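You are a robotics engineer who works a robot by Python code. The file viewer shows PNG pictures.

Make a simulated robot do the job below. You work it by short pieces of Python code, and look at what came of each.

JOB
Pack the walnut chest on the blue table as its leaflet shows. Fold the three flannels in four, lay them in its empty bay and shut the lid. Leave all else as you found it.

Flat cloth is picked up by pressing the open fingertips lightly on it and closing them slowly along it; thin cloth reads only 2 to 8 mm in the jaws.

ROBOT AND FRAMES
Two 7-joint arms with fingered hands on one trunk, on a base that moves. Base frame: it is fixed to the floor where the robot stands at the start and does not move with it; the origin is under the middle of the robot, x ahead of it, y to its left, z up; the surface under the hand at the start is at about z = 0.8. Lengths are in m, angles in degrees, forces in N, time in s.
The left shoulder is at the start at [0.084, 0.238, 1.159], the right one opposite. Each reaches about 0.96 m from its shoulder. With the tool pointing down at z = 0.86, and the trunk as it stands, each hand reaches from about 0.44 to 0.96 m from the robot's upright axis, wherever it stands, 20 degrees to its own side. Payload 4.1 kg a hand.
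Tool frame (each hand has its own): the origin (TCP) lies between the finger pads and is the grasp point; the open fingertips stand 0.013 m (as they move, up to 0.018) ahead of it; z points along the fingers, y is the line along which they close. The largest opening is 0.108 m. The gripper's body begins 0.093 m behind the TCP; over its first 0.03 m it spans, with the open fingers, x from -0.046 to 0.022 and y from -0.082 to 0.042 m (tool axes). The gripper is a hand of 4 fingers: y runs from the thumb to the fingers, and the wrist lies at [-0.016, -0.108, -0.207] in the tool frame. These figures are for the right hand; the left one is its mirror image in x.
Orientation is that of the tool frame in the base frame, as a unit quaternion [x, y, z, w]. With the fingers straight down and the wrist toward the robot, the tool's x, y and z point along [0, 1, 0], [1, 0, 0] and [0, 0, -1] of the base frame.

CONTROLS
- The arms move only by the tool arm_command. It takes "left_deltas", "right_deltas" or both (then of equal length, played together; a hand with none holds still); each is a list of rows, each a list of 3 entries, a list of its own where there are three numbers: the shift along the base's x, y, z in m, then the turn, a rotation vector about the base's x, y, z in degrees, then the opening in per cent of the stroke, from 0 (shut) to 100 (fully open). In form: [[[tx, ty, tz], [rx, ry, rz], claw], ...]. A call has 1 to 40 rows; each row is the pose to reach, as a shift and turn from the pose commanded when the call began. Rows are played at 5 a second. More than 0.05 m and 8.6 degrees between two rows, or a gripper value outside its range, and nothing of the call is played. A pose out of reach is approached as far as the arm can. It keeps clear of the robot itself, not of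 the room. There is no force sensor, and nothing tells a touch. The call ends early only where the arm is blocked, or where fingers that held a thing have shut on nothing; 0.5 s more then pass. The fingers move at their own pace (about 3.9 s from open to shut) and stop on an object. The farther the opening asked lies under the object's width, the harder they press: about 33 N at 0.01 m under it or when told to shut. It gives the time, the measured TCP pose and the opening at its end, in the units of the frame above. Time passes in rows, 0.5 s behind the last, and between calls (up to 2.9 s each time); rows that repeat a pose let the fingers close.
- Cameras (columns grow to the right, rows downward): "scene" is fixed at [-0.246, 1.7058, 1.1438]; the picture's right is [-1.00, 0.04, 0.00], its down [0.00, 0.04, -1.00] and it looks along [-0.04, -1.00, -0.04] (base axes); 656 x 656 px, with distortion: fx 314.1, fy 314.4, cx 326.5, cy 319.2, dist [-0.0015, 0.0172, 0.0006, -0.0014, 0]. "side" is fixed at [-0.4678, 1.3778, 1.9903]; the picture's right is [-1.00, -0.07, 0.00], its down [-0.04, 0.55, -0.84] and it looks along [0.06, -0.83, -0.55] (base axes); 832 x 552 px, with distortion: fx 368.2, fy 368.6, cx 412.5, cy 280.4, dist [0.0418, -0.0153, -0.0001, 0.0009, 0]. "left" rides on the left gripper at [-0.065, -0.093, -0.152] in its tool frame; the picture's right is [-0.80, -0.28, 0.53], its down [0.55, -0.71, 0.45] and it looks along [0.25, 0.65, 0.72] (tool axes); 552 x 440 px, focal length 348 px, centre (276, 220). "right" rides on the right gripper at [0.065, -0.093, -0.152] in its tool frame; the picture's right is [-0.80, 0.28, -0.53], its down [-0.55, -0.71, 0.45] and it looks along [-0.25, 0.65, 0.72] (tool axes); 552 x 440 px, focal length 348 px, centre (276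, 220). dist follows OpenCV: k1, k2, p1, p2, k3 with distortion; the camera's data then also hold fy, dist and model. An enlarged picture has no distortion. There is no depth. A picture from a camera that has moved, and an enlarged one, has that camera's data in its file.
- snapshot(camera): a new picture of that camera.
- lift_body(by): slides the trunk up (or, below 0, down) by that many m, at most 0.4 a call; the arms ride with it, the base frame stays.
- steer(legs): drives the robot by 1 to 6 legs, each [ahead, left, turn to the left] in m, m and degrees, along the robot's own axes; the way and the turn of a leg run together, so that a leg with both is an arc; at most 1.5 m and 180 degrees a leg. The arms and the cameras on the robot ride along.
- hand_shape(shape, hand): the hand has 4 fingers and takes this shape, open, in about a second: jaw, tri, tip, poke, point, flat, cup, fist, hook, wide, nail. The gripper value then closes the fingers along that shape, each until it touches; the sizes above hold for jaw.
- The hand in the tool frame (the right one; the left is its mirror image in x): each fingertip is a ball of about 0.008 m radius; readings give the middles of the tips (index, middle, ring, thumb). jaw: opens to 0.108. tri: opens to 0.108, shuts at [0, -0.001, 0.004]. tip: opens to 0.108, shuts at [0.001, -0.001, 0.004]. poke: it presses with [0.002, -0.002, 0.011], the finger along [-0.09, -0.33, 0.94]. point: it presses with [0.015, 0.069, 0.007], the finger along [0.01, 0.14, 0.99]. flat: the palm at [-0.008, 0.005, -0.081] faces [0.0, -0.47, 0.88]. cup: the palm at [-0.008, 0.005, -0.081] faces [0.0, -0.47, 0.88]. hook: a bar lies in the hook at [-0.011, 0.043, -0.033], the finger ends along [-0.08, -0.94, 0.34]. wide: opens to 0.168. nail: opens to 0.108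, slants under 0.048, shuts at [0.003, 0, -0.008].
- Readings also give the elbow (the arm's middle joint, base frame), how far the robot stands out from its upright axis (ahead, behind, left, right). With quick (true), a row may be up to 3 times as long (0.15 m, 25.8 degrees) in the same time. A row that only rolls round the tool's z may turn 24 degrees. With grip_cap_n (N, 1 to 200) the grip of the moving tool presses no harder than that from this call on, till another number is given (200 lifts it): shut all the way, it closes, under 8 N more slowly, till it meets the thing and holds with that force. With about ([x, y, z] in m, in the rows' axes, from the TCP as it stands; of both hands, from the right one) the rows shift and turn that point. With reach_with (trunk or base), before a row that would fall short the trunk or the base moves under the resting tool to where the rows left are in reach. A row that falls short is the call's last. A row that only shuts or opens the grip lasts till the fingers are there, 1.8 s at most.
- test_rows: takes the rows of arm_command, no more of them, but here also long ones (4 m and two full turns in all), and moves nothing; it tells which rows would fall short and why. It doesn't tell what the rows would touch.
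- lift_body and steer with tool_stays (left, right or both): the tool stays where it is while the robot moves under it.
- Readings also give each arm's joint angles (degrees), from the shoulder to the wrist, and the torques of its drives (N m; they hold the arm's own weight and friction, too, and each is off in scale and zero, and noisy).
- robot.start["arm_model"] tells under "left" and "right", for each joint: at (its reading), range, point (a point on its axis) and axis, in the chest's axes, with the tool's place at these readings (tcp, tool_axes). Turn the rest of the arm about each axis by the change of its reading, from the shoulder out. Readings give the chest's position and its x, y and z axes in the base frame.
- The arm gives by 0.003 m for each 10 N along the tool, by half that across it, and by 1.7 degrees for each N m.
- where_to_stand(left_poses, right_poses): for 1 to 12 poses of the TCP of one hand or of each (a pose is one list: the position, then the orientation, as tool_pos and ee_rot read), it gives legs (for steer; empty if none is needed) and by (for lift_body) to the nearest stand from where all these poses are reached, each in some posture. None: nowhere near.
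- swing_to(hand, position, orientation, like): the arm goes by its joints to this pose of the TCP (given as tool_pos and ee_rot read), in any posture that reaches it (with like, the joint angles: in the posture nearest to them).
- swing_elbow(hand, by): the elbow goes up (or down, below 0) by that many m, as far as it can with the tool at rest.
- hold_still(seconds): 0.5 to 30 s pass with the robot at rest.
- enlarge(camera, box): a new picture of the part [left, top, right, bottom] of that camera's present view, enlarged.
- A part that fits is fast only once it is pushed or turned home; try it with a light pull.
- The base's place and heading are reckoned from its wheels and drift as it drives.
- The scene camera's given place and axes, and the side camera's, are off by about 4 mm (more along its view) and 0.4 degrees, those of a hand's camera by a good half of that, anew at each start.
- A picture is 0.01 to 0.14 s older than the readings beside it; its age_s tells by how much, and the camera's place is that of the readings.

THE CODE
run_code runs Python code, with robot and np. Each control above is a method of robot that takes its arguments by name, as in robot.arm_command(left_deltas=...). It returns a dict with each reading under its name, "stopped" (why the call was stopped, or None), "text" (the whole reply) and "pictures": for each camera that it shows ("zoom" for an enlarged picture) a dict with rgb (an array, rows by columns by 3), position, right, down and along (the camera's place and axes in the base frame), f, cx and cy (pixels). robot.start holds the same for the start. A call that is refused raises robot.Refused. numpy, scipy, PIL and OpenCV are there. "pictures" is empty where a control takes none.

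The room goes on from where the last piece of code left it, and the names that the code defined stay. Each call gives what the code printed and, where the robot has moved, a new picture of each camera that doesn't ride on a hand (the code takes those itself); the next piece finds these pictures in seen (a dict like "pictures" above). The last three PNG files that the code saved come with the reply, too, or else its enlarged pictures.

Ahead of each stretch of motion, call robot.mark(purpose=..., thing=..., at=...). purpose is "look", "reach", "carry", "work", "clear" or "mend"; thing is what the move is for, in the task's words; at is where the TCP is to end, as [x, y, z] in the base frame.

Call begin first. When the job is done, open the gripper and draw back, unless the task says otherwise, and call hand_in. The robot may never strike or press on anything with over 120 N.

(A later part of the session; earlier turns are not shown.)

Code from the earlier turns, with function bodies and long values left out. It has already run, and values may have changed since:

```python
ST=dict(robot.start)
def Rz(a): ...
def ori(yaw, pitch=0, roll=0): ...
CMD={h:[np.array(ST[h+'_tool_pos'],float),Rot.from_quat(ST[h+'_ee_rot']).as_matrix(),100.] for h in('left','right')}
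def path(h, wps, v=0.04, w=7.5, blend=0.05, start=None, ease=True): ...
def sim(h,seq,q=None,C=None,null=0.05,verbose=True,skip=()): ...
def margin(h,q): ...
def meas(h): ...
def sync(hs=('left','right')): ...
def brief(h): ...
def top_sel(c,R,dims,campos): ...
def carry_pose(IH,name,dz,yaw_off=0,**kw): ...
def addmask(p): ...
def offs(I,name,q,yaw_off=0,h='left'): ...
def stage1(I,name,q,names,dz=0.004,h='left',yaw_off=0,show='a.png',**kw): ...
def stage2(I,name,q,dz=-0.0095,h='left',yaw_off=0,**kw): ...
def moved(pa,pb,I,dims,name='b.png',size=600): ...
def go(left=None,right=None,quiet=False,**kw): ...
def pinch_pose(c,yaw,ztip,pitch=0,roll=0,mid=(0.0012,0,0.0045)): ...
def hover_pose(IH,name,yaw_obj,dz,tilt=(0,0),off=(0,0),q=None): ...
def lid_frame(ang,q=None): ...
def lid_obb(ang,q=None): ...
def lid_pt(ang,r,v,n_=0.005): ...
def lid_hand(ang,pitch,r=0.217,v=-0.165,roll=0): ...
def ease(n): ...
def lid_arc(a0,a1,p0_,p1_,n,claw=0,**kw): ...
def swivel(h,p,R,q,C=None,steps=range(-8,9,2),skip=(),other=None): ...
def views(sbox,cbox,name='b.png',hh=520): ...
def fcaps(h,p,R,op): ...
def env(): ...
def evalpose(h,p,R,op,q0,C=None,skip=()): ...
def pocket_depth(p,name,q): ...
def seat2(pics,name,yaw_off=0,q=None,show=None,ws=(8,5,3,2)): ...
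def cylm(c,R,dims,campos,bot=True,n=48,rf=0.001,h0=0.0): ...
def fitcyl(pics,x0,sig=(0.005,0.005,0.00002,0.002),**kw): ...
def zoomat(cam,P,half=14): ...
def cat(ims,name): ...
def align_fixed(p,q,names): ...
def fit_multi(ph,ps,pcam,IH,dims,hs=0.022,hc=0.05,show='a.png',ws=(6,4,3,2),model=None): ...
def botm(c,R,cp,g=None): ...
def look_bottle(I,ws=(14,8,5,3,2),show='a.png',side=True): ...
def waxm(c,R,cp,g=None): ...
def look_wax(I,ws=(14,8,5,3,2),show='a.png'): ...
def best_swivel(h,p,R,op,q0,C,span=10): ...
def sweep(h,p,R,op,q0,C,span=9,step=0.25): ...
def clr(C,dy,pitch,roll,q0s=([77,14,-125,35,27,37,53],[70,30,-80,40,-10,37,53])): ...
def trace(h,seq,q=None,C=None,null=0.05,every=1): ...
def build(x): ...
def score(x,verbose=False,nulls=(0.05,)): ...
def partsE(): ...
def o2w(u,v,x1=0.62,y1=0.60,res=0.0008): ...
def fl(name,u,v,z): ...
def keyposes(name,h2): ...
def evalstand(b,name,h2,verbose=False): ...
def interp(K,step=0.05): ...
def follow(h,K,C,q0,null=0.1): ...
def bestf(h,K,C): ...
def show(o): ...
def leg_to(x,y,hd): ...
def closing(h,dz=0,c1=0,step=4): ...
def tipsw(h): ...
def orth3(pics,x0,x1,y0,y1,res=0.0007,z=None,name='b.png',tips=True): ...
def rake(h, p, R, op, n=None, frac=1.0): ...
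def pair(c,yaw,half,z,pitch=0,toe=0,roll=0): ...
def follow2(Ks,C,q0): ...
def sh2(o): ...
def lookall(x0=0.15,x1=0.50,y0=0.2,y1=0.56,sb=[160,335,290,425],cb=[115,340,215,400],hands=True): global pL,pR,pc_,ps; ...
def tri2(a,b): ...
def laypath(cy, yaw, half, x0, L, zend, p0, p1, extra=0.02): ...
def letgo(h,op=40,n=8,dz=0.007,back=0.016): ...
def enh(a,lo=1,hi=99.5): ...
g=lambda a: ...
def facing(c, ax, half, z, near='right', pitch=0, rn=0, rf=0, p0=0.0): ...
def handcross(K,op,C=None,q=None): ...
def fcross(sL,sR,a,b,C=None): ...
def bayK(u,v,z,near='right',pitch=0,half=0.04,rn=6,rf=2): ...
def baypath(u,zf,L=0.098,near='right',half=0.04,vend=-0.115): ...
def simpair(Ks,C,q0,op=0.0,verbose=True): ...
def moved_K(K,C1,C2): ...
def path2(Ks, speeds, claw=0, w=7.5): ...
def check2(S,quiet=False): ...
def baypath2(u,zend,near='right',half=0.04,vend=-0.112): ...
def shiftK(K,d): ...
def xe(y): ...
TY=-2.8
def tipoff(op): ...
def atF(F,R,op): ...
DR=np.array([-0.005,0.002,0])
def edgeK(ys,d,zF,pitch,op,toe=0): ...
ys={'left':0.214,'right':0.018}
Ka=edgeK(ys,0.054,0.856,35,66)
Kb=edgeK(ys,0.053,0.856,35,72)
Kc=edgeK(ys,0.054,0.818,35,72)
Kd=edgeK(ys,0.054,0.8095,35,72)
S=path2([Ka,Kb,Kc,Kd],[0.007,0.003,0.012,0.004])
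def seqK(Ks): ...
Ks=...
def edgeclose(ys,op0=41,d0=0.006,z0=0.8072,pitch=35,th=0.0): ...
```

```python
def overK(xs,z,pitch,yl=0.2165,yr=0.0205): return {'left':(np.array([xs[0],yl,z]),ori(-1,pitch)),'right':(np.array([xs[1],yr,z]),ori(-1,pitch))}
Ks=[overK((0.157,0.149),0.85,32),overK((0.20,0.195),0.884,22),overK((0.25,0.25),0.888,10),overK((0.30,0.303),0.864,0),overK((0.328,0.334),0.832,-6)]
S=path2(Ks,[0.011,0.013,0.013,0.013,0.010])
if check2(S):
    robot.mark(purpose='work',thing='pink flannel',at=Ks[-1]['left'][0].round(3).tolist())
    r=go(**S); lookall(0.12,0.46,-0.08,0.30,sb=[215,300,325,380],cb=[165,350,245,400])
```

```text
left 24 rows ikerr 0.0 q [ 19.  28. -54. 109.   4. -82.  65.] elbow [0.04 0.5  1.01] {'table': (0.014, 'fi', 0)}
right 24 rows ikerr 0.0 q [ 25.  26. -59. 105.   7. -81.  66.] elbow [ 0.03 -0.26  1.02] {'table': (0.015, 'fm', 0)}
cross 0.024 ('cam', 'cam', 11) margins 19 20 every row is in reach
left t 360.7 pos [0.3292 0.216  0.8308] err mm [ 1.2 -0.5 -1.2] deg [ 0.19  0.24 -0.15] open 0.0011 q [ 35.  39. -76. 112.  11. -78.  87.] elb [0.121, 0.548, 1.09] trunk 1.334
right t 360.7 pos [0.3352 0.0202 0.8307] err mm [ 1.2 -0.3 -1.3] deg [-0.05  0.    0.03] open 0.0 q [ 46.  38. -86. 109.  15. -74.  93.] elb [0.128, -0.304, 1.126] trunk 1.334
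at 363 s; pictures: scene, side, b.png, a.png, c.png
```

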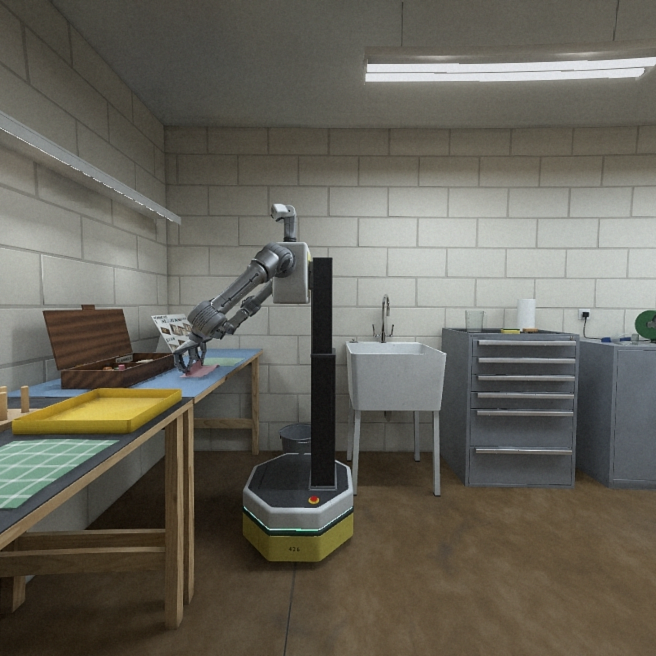

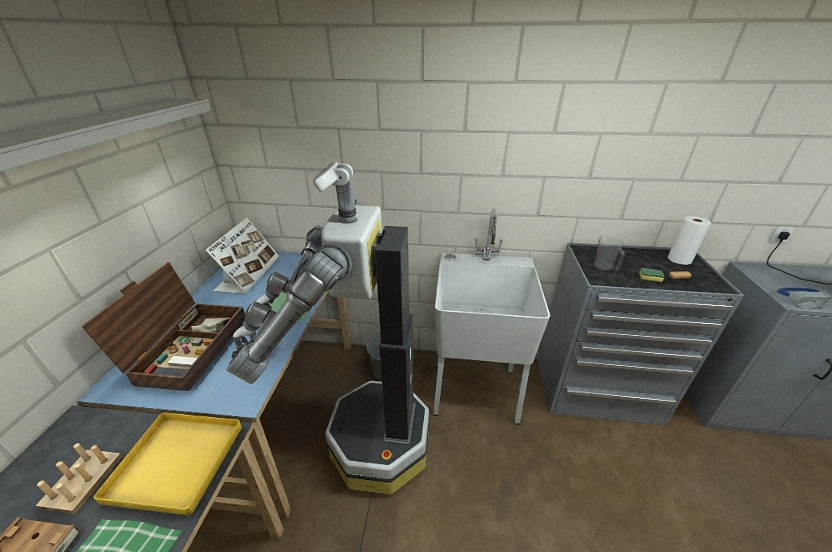

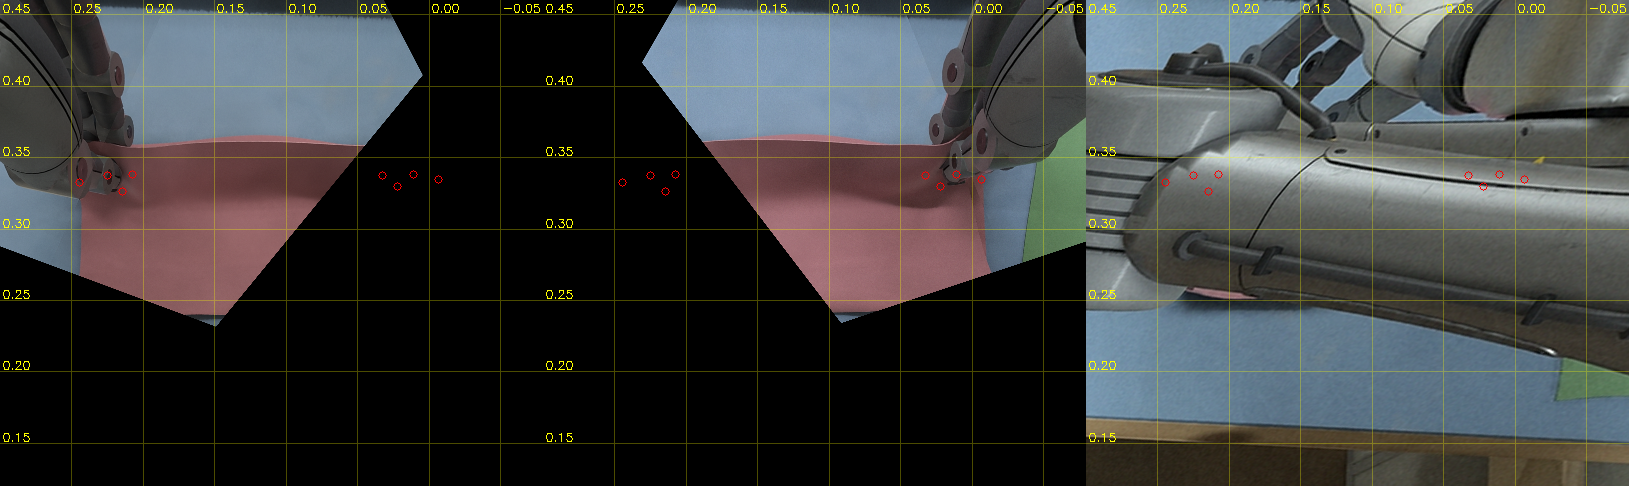

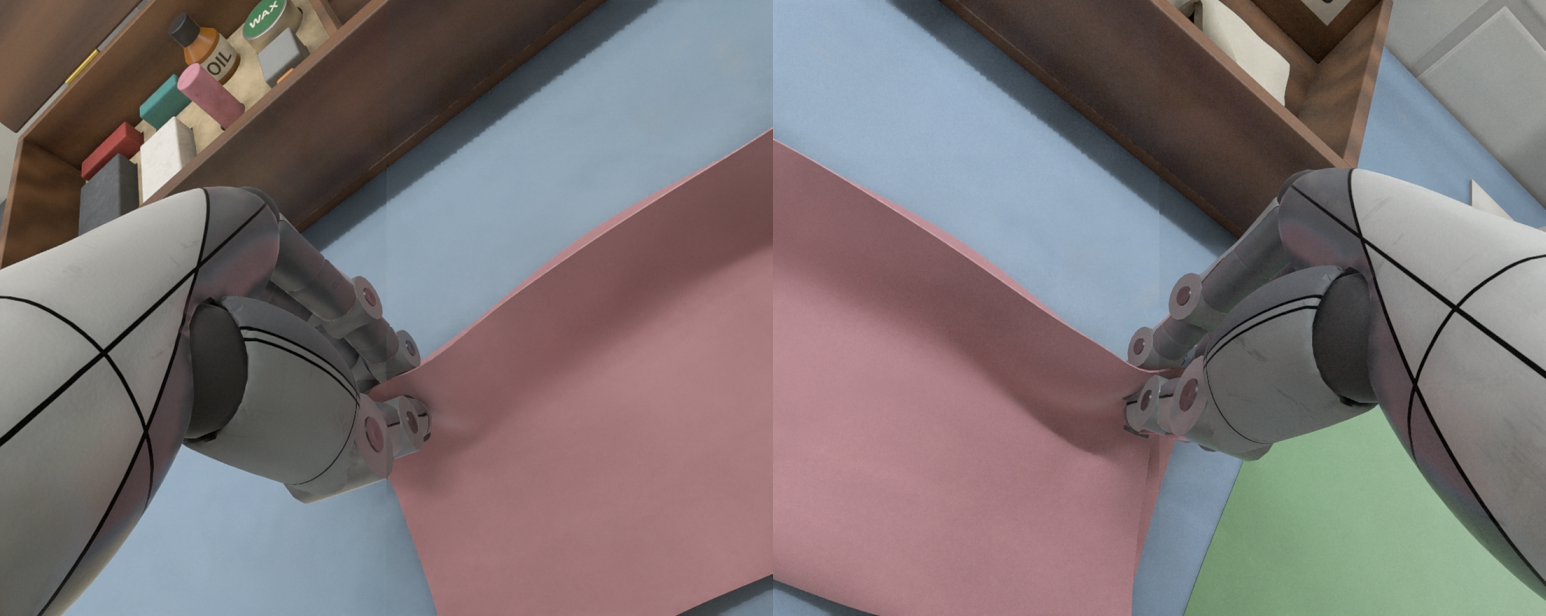

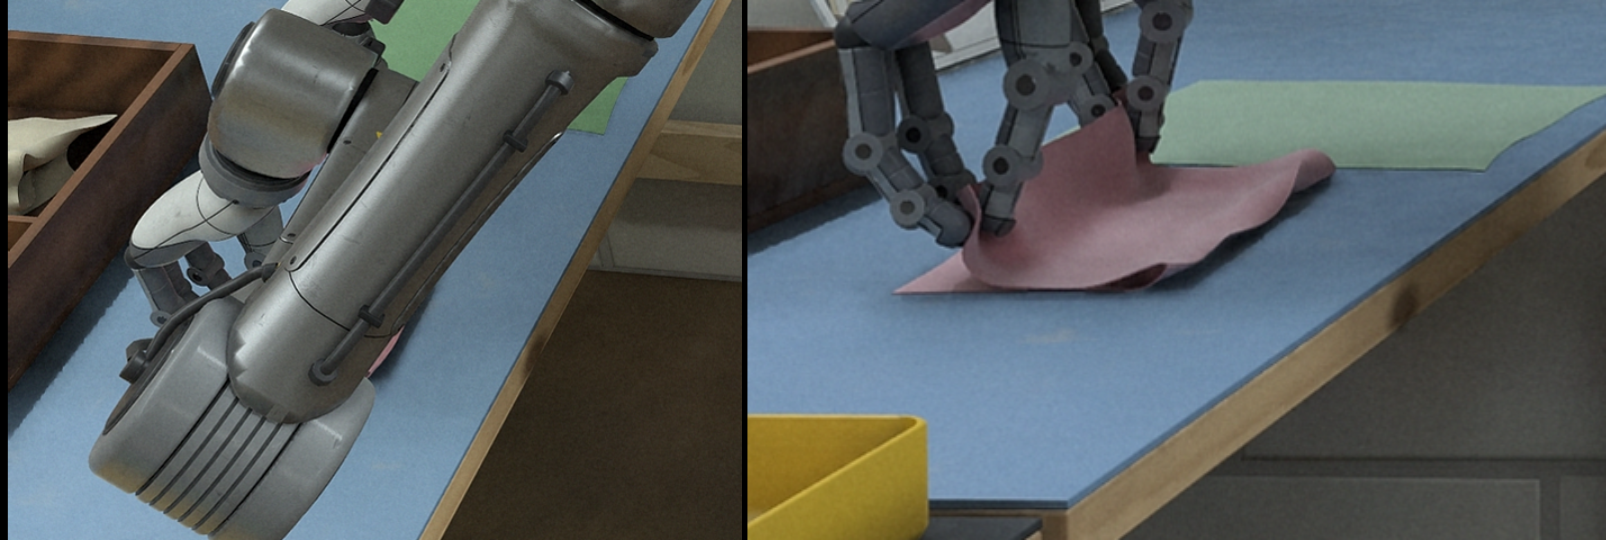

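```python
Ka=overK((0.334,0.339),0.824,-12); Ka['claw']=0
Kb=overK((0.343,0.347),0.826,-12); Kb['claw']=40
Kc=overK((0.345,0.349),0.865,-6); Kc['claw']=60
Kd={'left':(np.array([0.30,0.135,0.875]),ori(-70,0.5)),'right':(np.array([0.27,-0.12,0.93]),ori(20,5)),'claw':{'left':100,'right':70}}
S=path2([Ka,Kb,Kc,Kd],[0.006,0.0014,0.013,0.02])
if check2(S):
    robot.mark(purpose='clear',thing='pink flannel',at=Kd['left'][0].round(3).tolist())
    r=go(**S); lookall(0.12,0.46,-0.08,0.30,sb=[215,300,325,380],cb=[165,350,245,400])
```

```text
left 23 rows ikerr 0.0 q [ 53.  46. -91. 115.  33. -36.  33.] elbow [0.19 0.56 1.19] {'table': (0.008, 'fi', 7)}
right 23 rows ikerr 0.0 q [ 36.  71. -82. 131.   1. -49.  79.] elbow [ 0.   -0.46  1.23] {'table': (0.008, 'fi', 7)}
cross 0.024 ('cam', 'cam', 10) margins 27 13 every row is in reach
left t 372.3 pos [0.3012 0.1341 0.8741] err mm [ 1.2 -0.9 -0.9] deg [ 0.26  0.02 -0.08] open 0.1059 q [ 55.  46. -93. 115.  32. -36.  36.] elb [0.196, 0.555, 1.196] trunk 1.334
right t 372.3 pos [ 0.2718 -0.1206  0.9298] err mm [ 1.8 -0.6 -0.2] deg [ 0.08  0.24 -0.27] open 0.074 q [ 38.  72. -85. 132.   0. -49.  81.] elb [0.008, -0.459, 1.242] trunk 1.334
at 372 s; pictures: scene, side, b.png, a.png, c.png
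```

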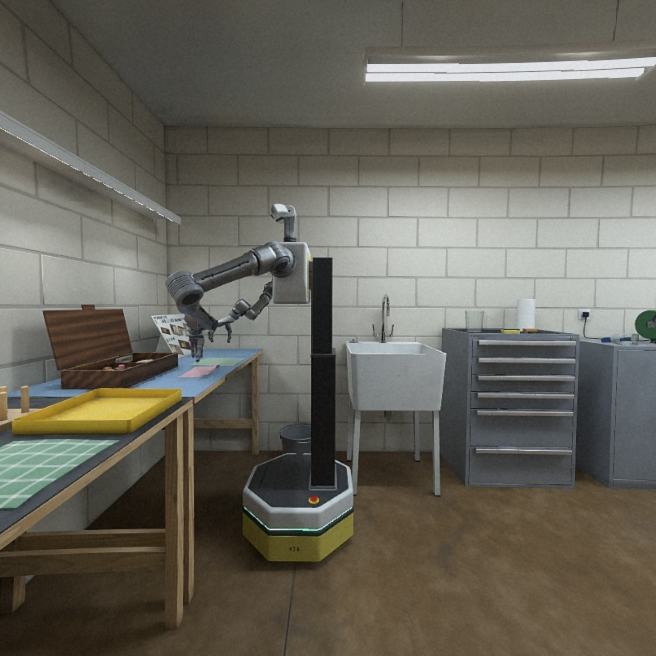

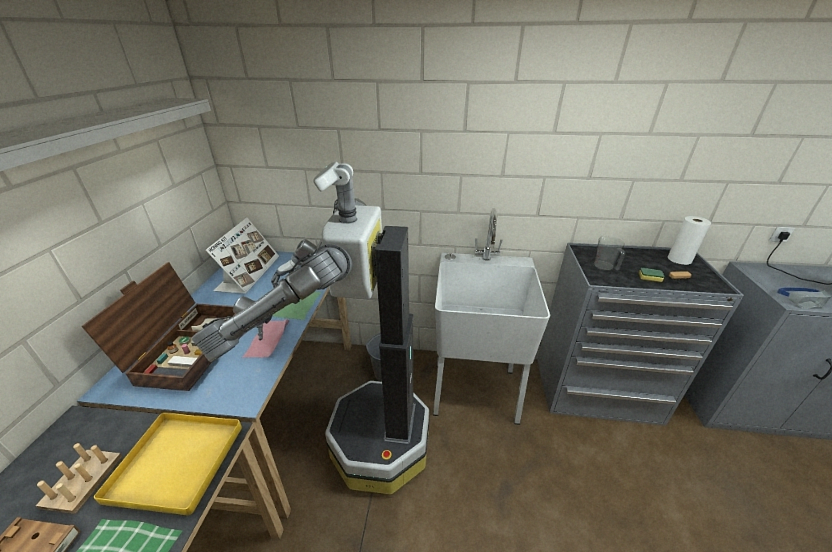

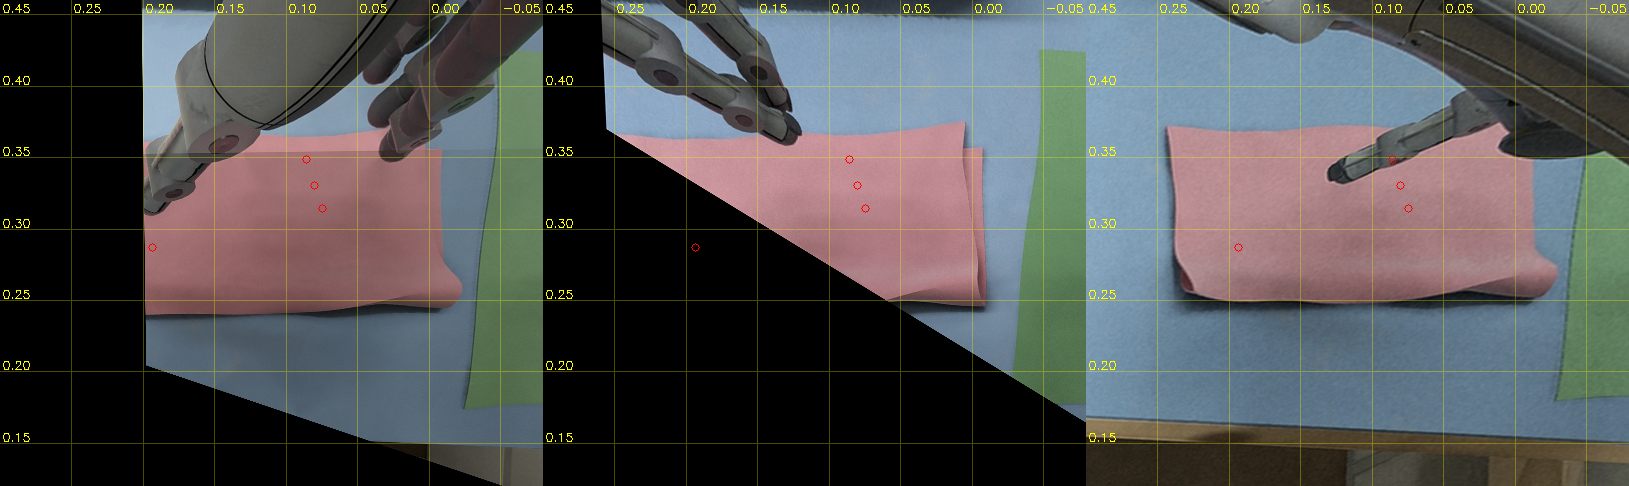

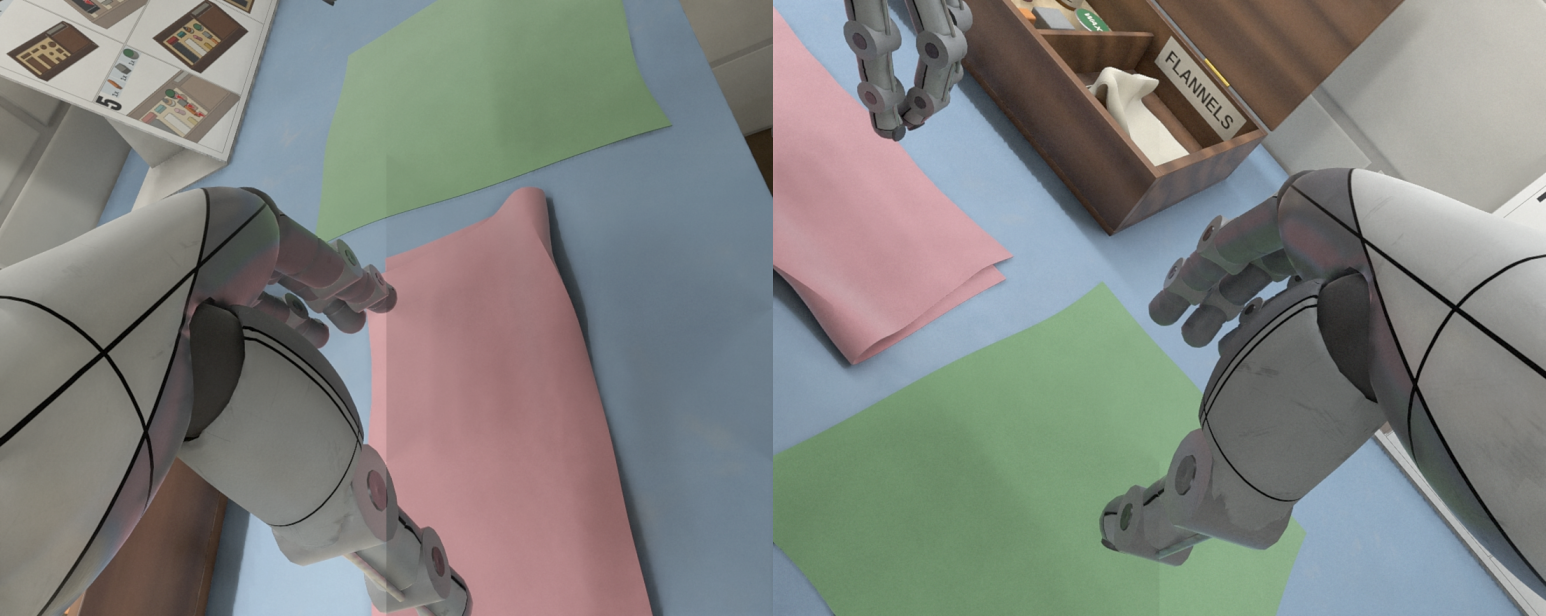

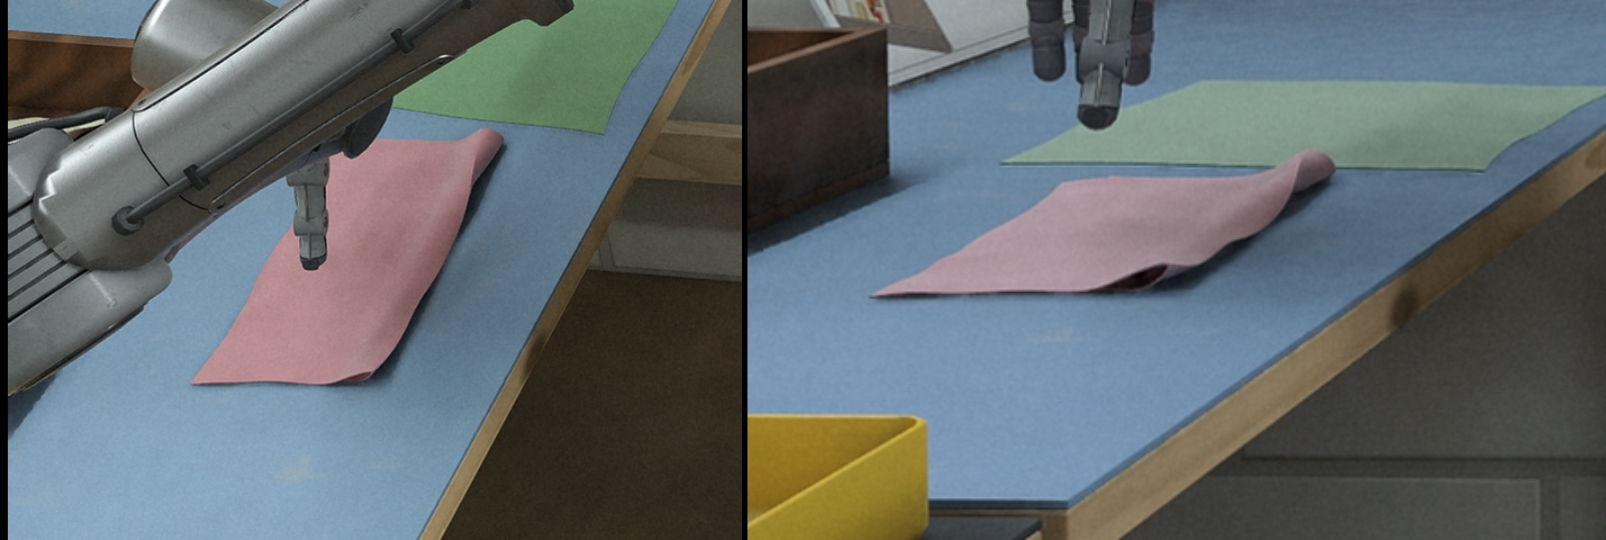

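```python
sync(); CMD['left'][2]=100; CMD['right'][2]=70
def twistK(c0,c1,tcp0,yaw0,ang,z,s,pitch=0.4):
    a=ang*s; c=np.array(c0)+(np.array(c1)-c0)*s; return np.r_[c+Rz(np.radians(a))[:2,:2]@(np.array(tcp0)-c0),z],ori(yaw0+a,pitch)
c0=np.array([0.302,0.118]); c1=np.array([0.2605,0.155]); tcp0=np.array([0.296,0.118]); ZT=0.8128
p,R=twistK(c0,c1,tcp0,-70,87,ZT,0)
s1=path('left',[(p+[0,0,0.012],R,100,0.018),(p,R,100,0.005)])
s2=path('left',[twistK(c0,c1,tcp0,-70,87,ZT,s)+(100,) for s in(0.12,0.24,0.35)],w=5,start=s1[-1])
sim('left',s1+s2)
robot.mark(purpose='work',thing='pink flannel',at=twistK(c0,c1,tcp0,-70,87,ZT,1)[0].round(3).tolist())
r=go(left=s1+s2); print(tipsw('left').round(4)); lookall(0.12,0.46,-0.08,0.30,sb=[215,300,325,380],cb=[165,350,245,400])
```

```text
left 17 rows ikerr 0.0 q [ 29.  35. -75. 110.   7. -57.  54.] elbow [0.09 0.53 1.05] {'table': (0.001, 'fm', 16)}
left t 376.2 pos [0.2823 0.127  0.8139] err mm [-0.  -0.9  1.1] deg [-0.37 -0.24  0.12] open 0.1057 q [ 32.  36. -80. 111.   5. -57.  59.] elb [0.107, 0.532, 1.067] trunk 1.334
[[0.3239 0.0819 0.8101]
 [0.3355 0.0946 0.811 ]
 [0.3478 0.1093 0.8145]
 [0.2398 0.1708 0.8112]]
at 376 s; pictures: scene, side, b.png, a.png, c.png
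```

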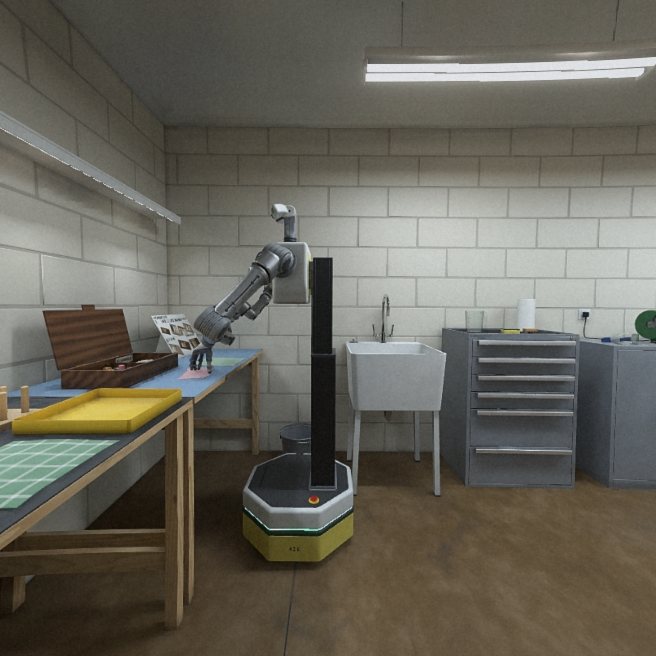

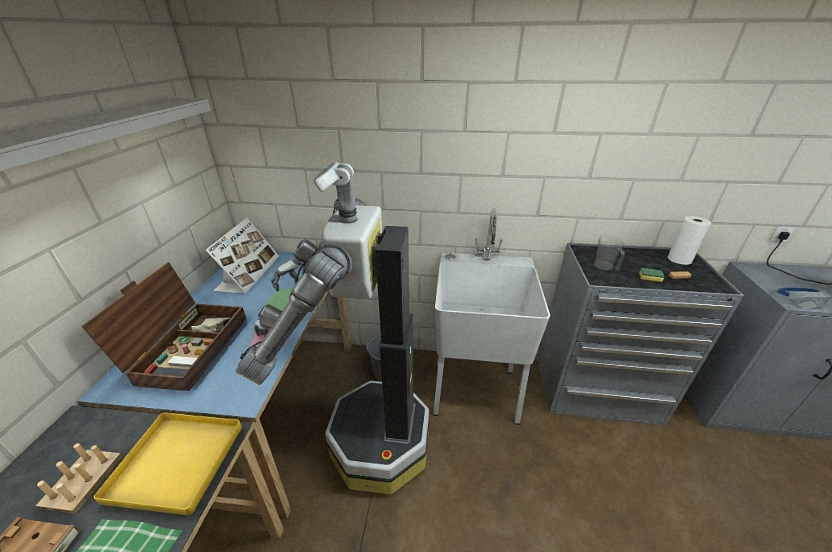

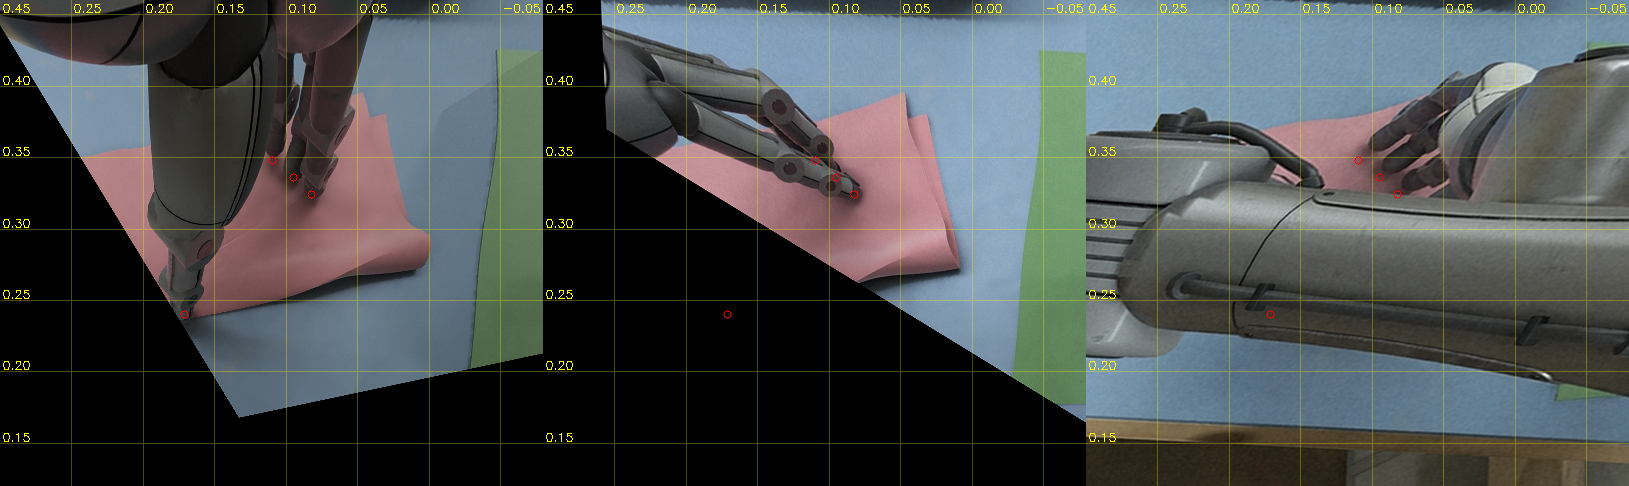

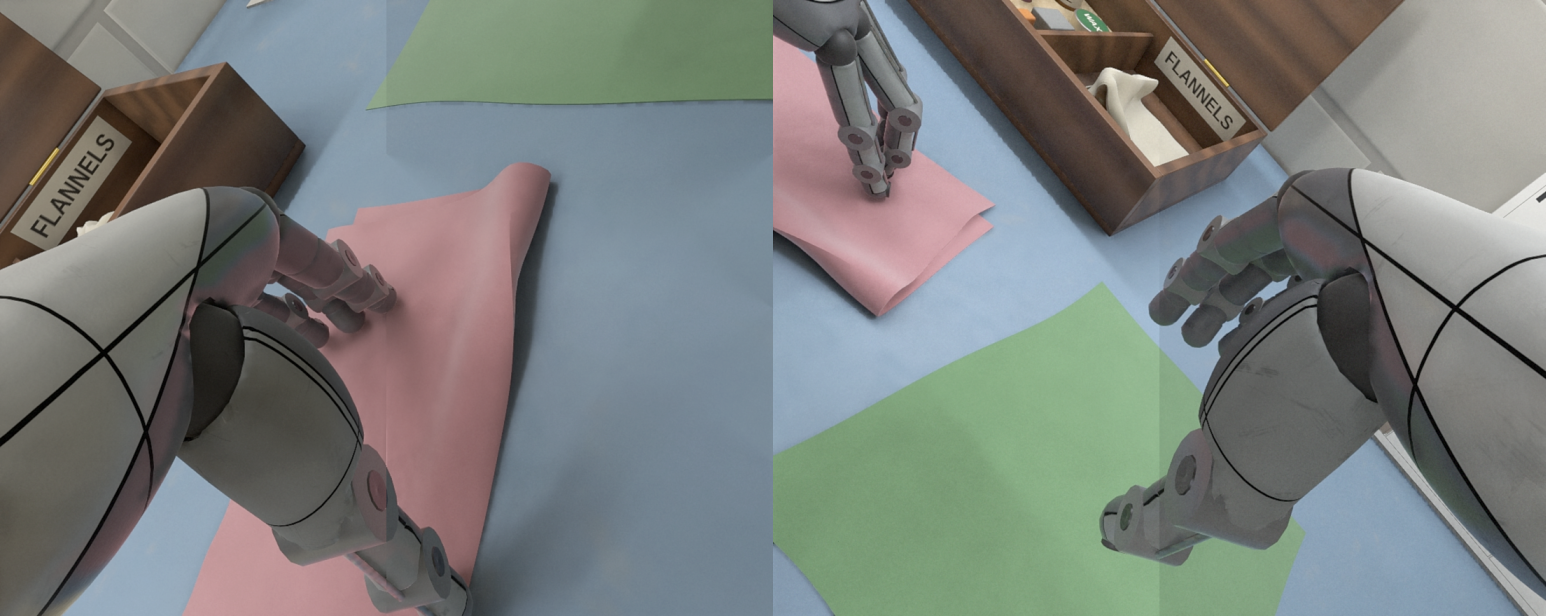

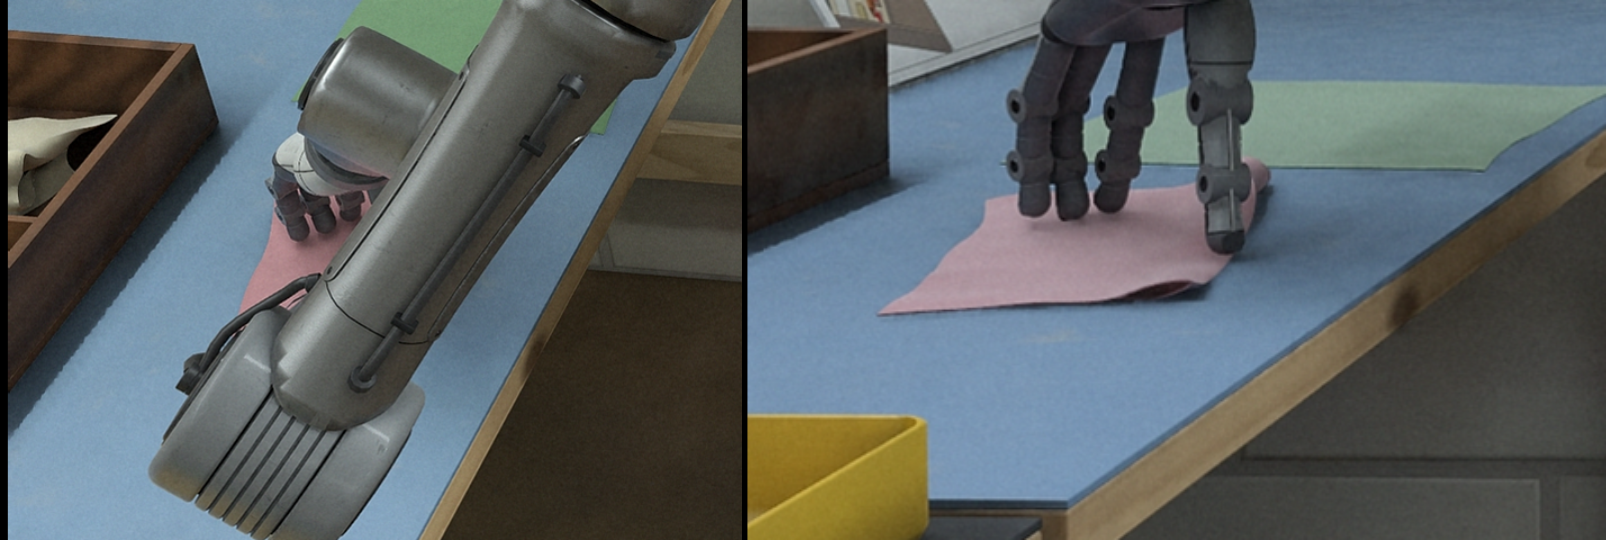

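```python
c0=np.array([0.303,0.146]); c1=np.array([0.2605,0.165]); tcp0=np.array([0.301,0.143]); ZT=0.8122; PT_=1.8
p,R=twistK(c0,c1,tcp0,-66,75,ZT,0,PT_)
s1=path('left',[(CMD['left'][0]+[0,0,0.014],None,100,0.008),(p+[0,0,0.018],R,100,0.012),(p,R,100,0.006)])
s2=path('left',[twistK(c0,c1,tcp0,-66,75,ZT,s,PT_)+(100,) for s in(0.2,0.4,0.6,0.8,1.0)],w=5,start=s1[-1])
qs=sim('left',s1+s2); print(min(margin('left',q) for q in qs),len(s1+s2))
r=go(left=s1+s2); print(tipsw('left').round(4)); lookall(0.10,0.44,-0.04,0.34,sb=[215,300,325,380],cb=[165,350,245,400])
```

```text
left 28 rows ikerr 0.0 q [ 12.  19. -63. 108. -19. -88.  79.] elbow [-0.02  0.45  0.97] {'table': (-0.001, 'th', 10)}
26.92240276469865 28
left t 382.3 pos [0.2621 0.1616 0.8131] err mm [-0.8 -0.7  0.9] deg [-0.15  0.16  0.01] open 0.1009 q [ 16.  22. -68. 109. -16. -90.  85.] elb [0.012, 0.469, 0.988] trunk 1.334
[[0.3235 0.1628 0.8101]
 [0.3223 0.1812 0.8108]
 [0.3188 0.1988 0.8146]
 [0.2044 0.1595 0.8099]]
at 385 s; pictures: scene, side, b.png, a.png, c.png
```

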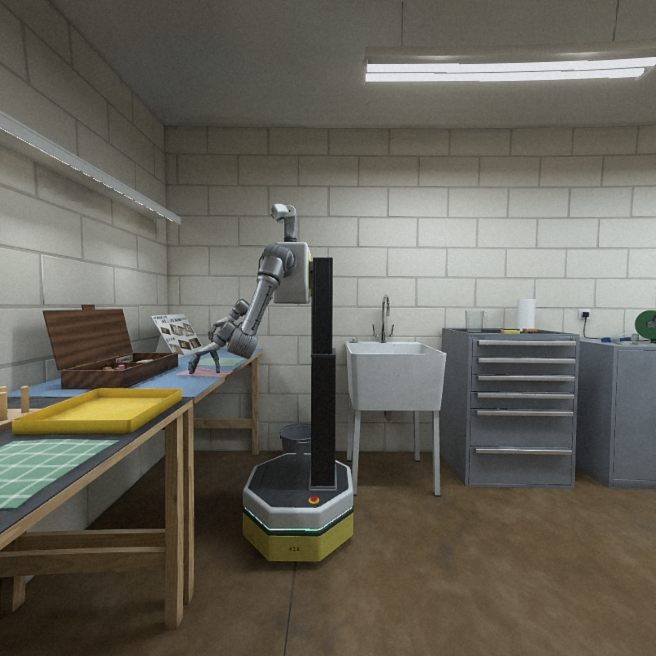

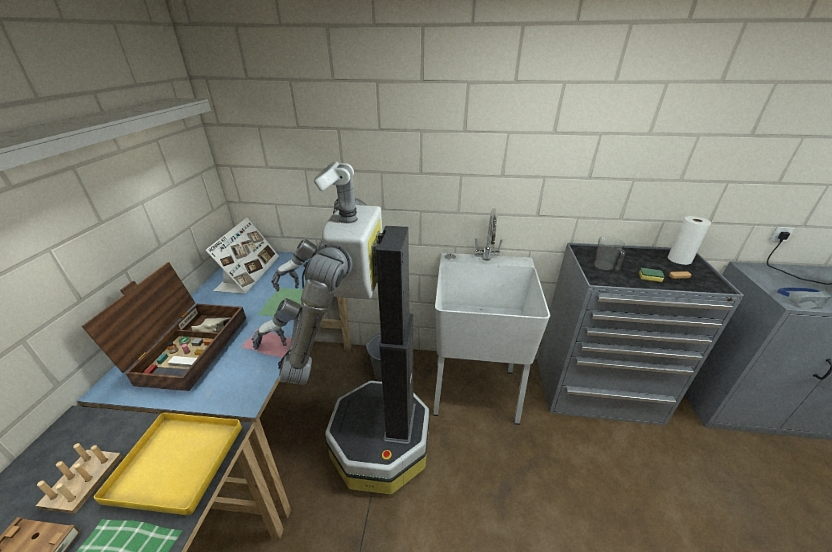

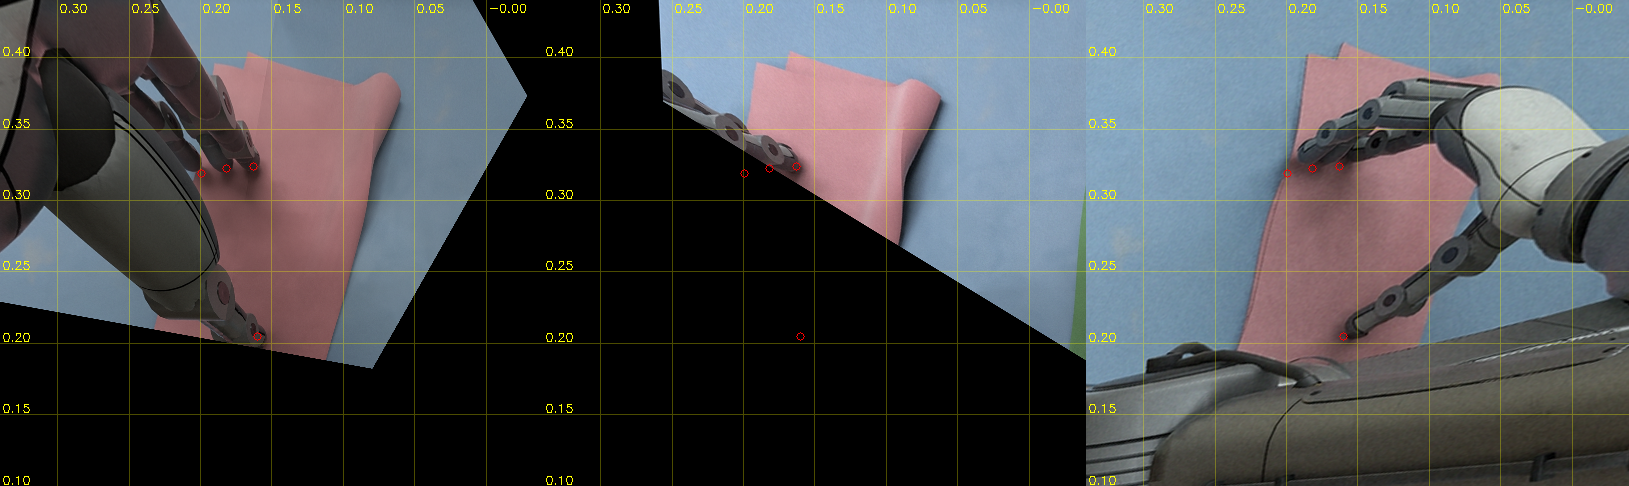

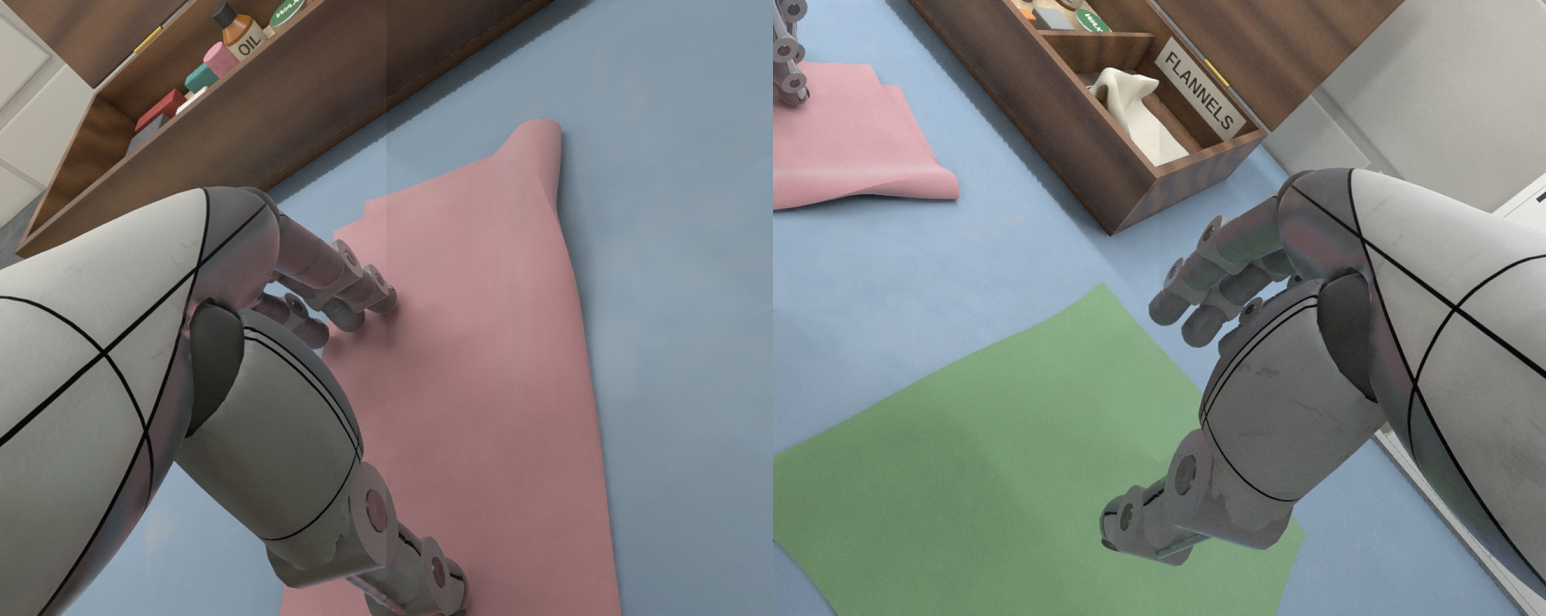

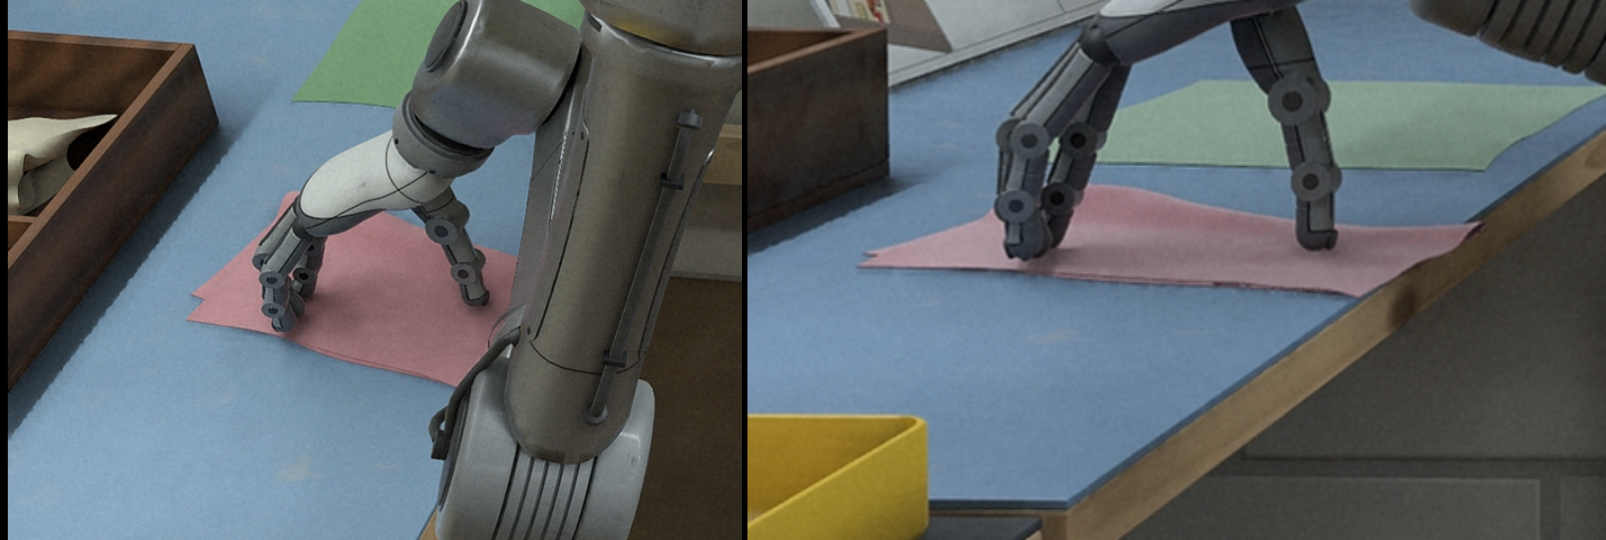

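```python
import inspect
print(brief(ST) if False else '')
print(CMD)
```

```text
{'left': [array([0.26288014, 0.16229169, 0.8122    ]), array([[-0.15643447,  0.98720098,  0.03102404],
       [ 0.98768834,  0.15635727,  0.00491373],
       [-0.        ,  0.03141076, -0.99950656]]), 100.0], 'right': [array([ 0.2718, -0.1206,  0.9298]), array([[-0.33760456,  0.93806382,  0.07784228],
       [ 0.94128425,  0.33621238,  0.03074406],
       [ 0.00266835,  0.08365104, -0.99649154]]), 70]}
at 385 s; pictures: none, as the robot has not moved
```

```python
lookall(0.10,0.50,-0.02,0.36,sb=[215,300,325,380],cb=[165,350,245,400])
```

```text
at 390 s; pictures: b.png, a.png, c.png
```

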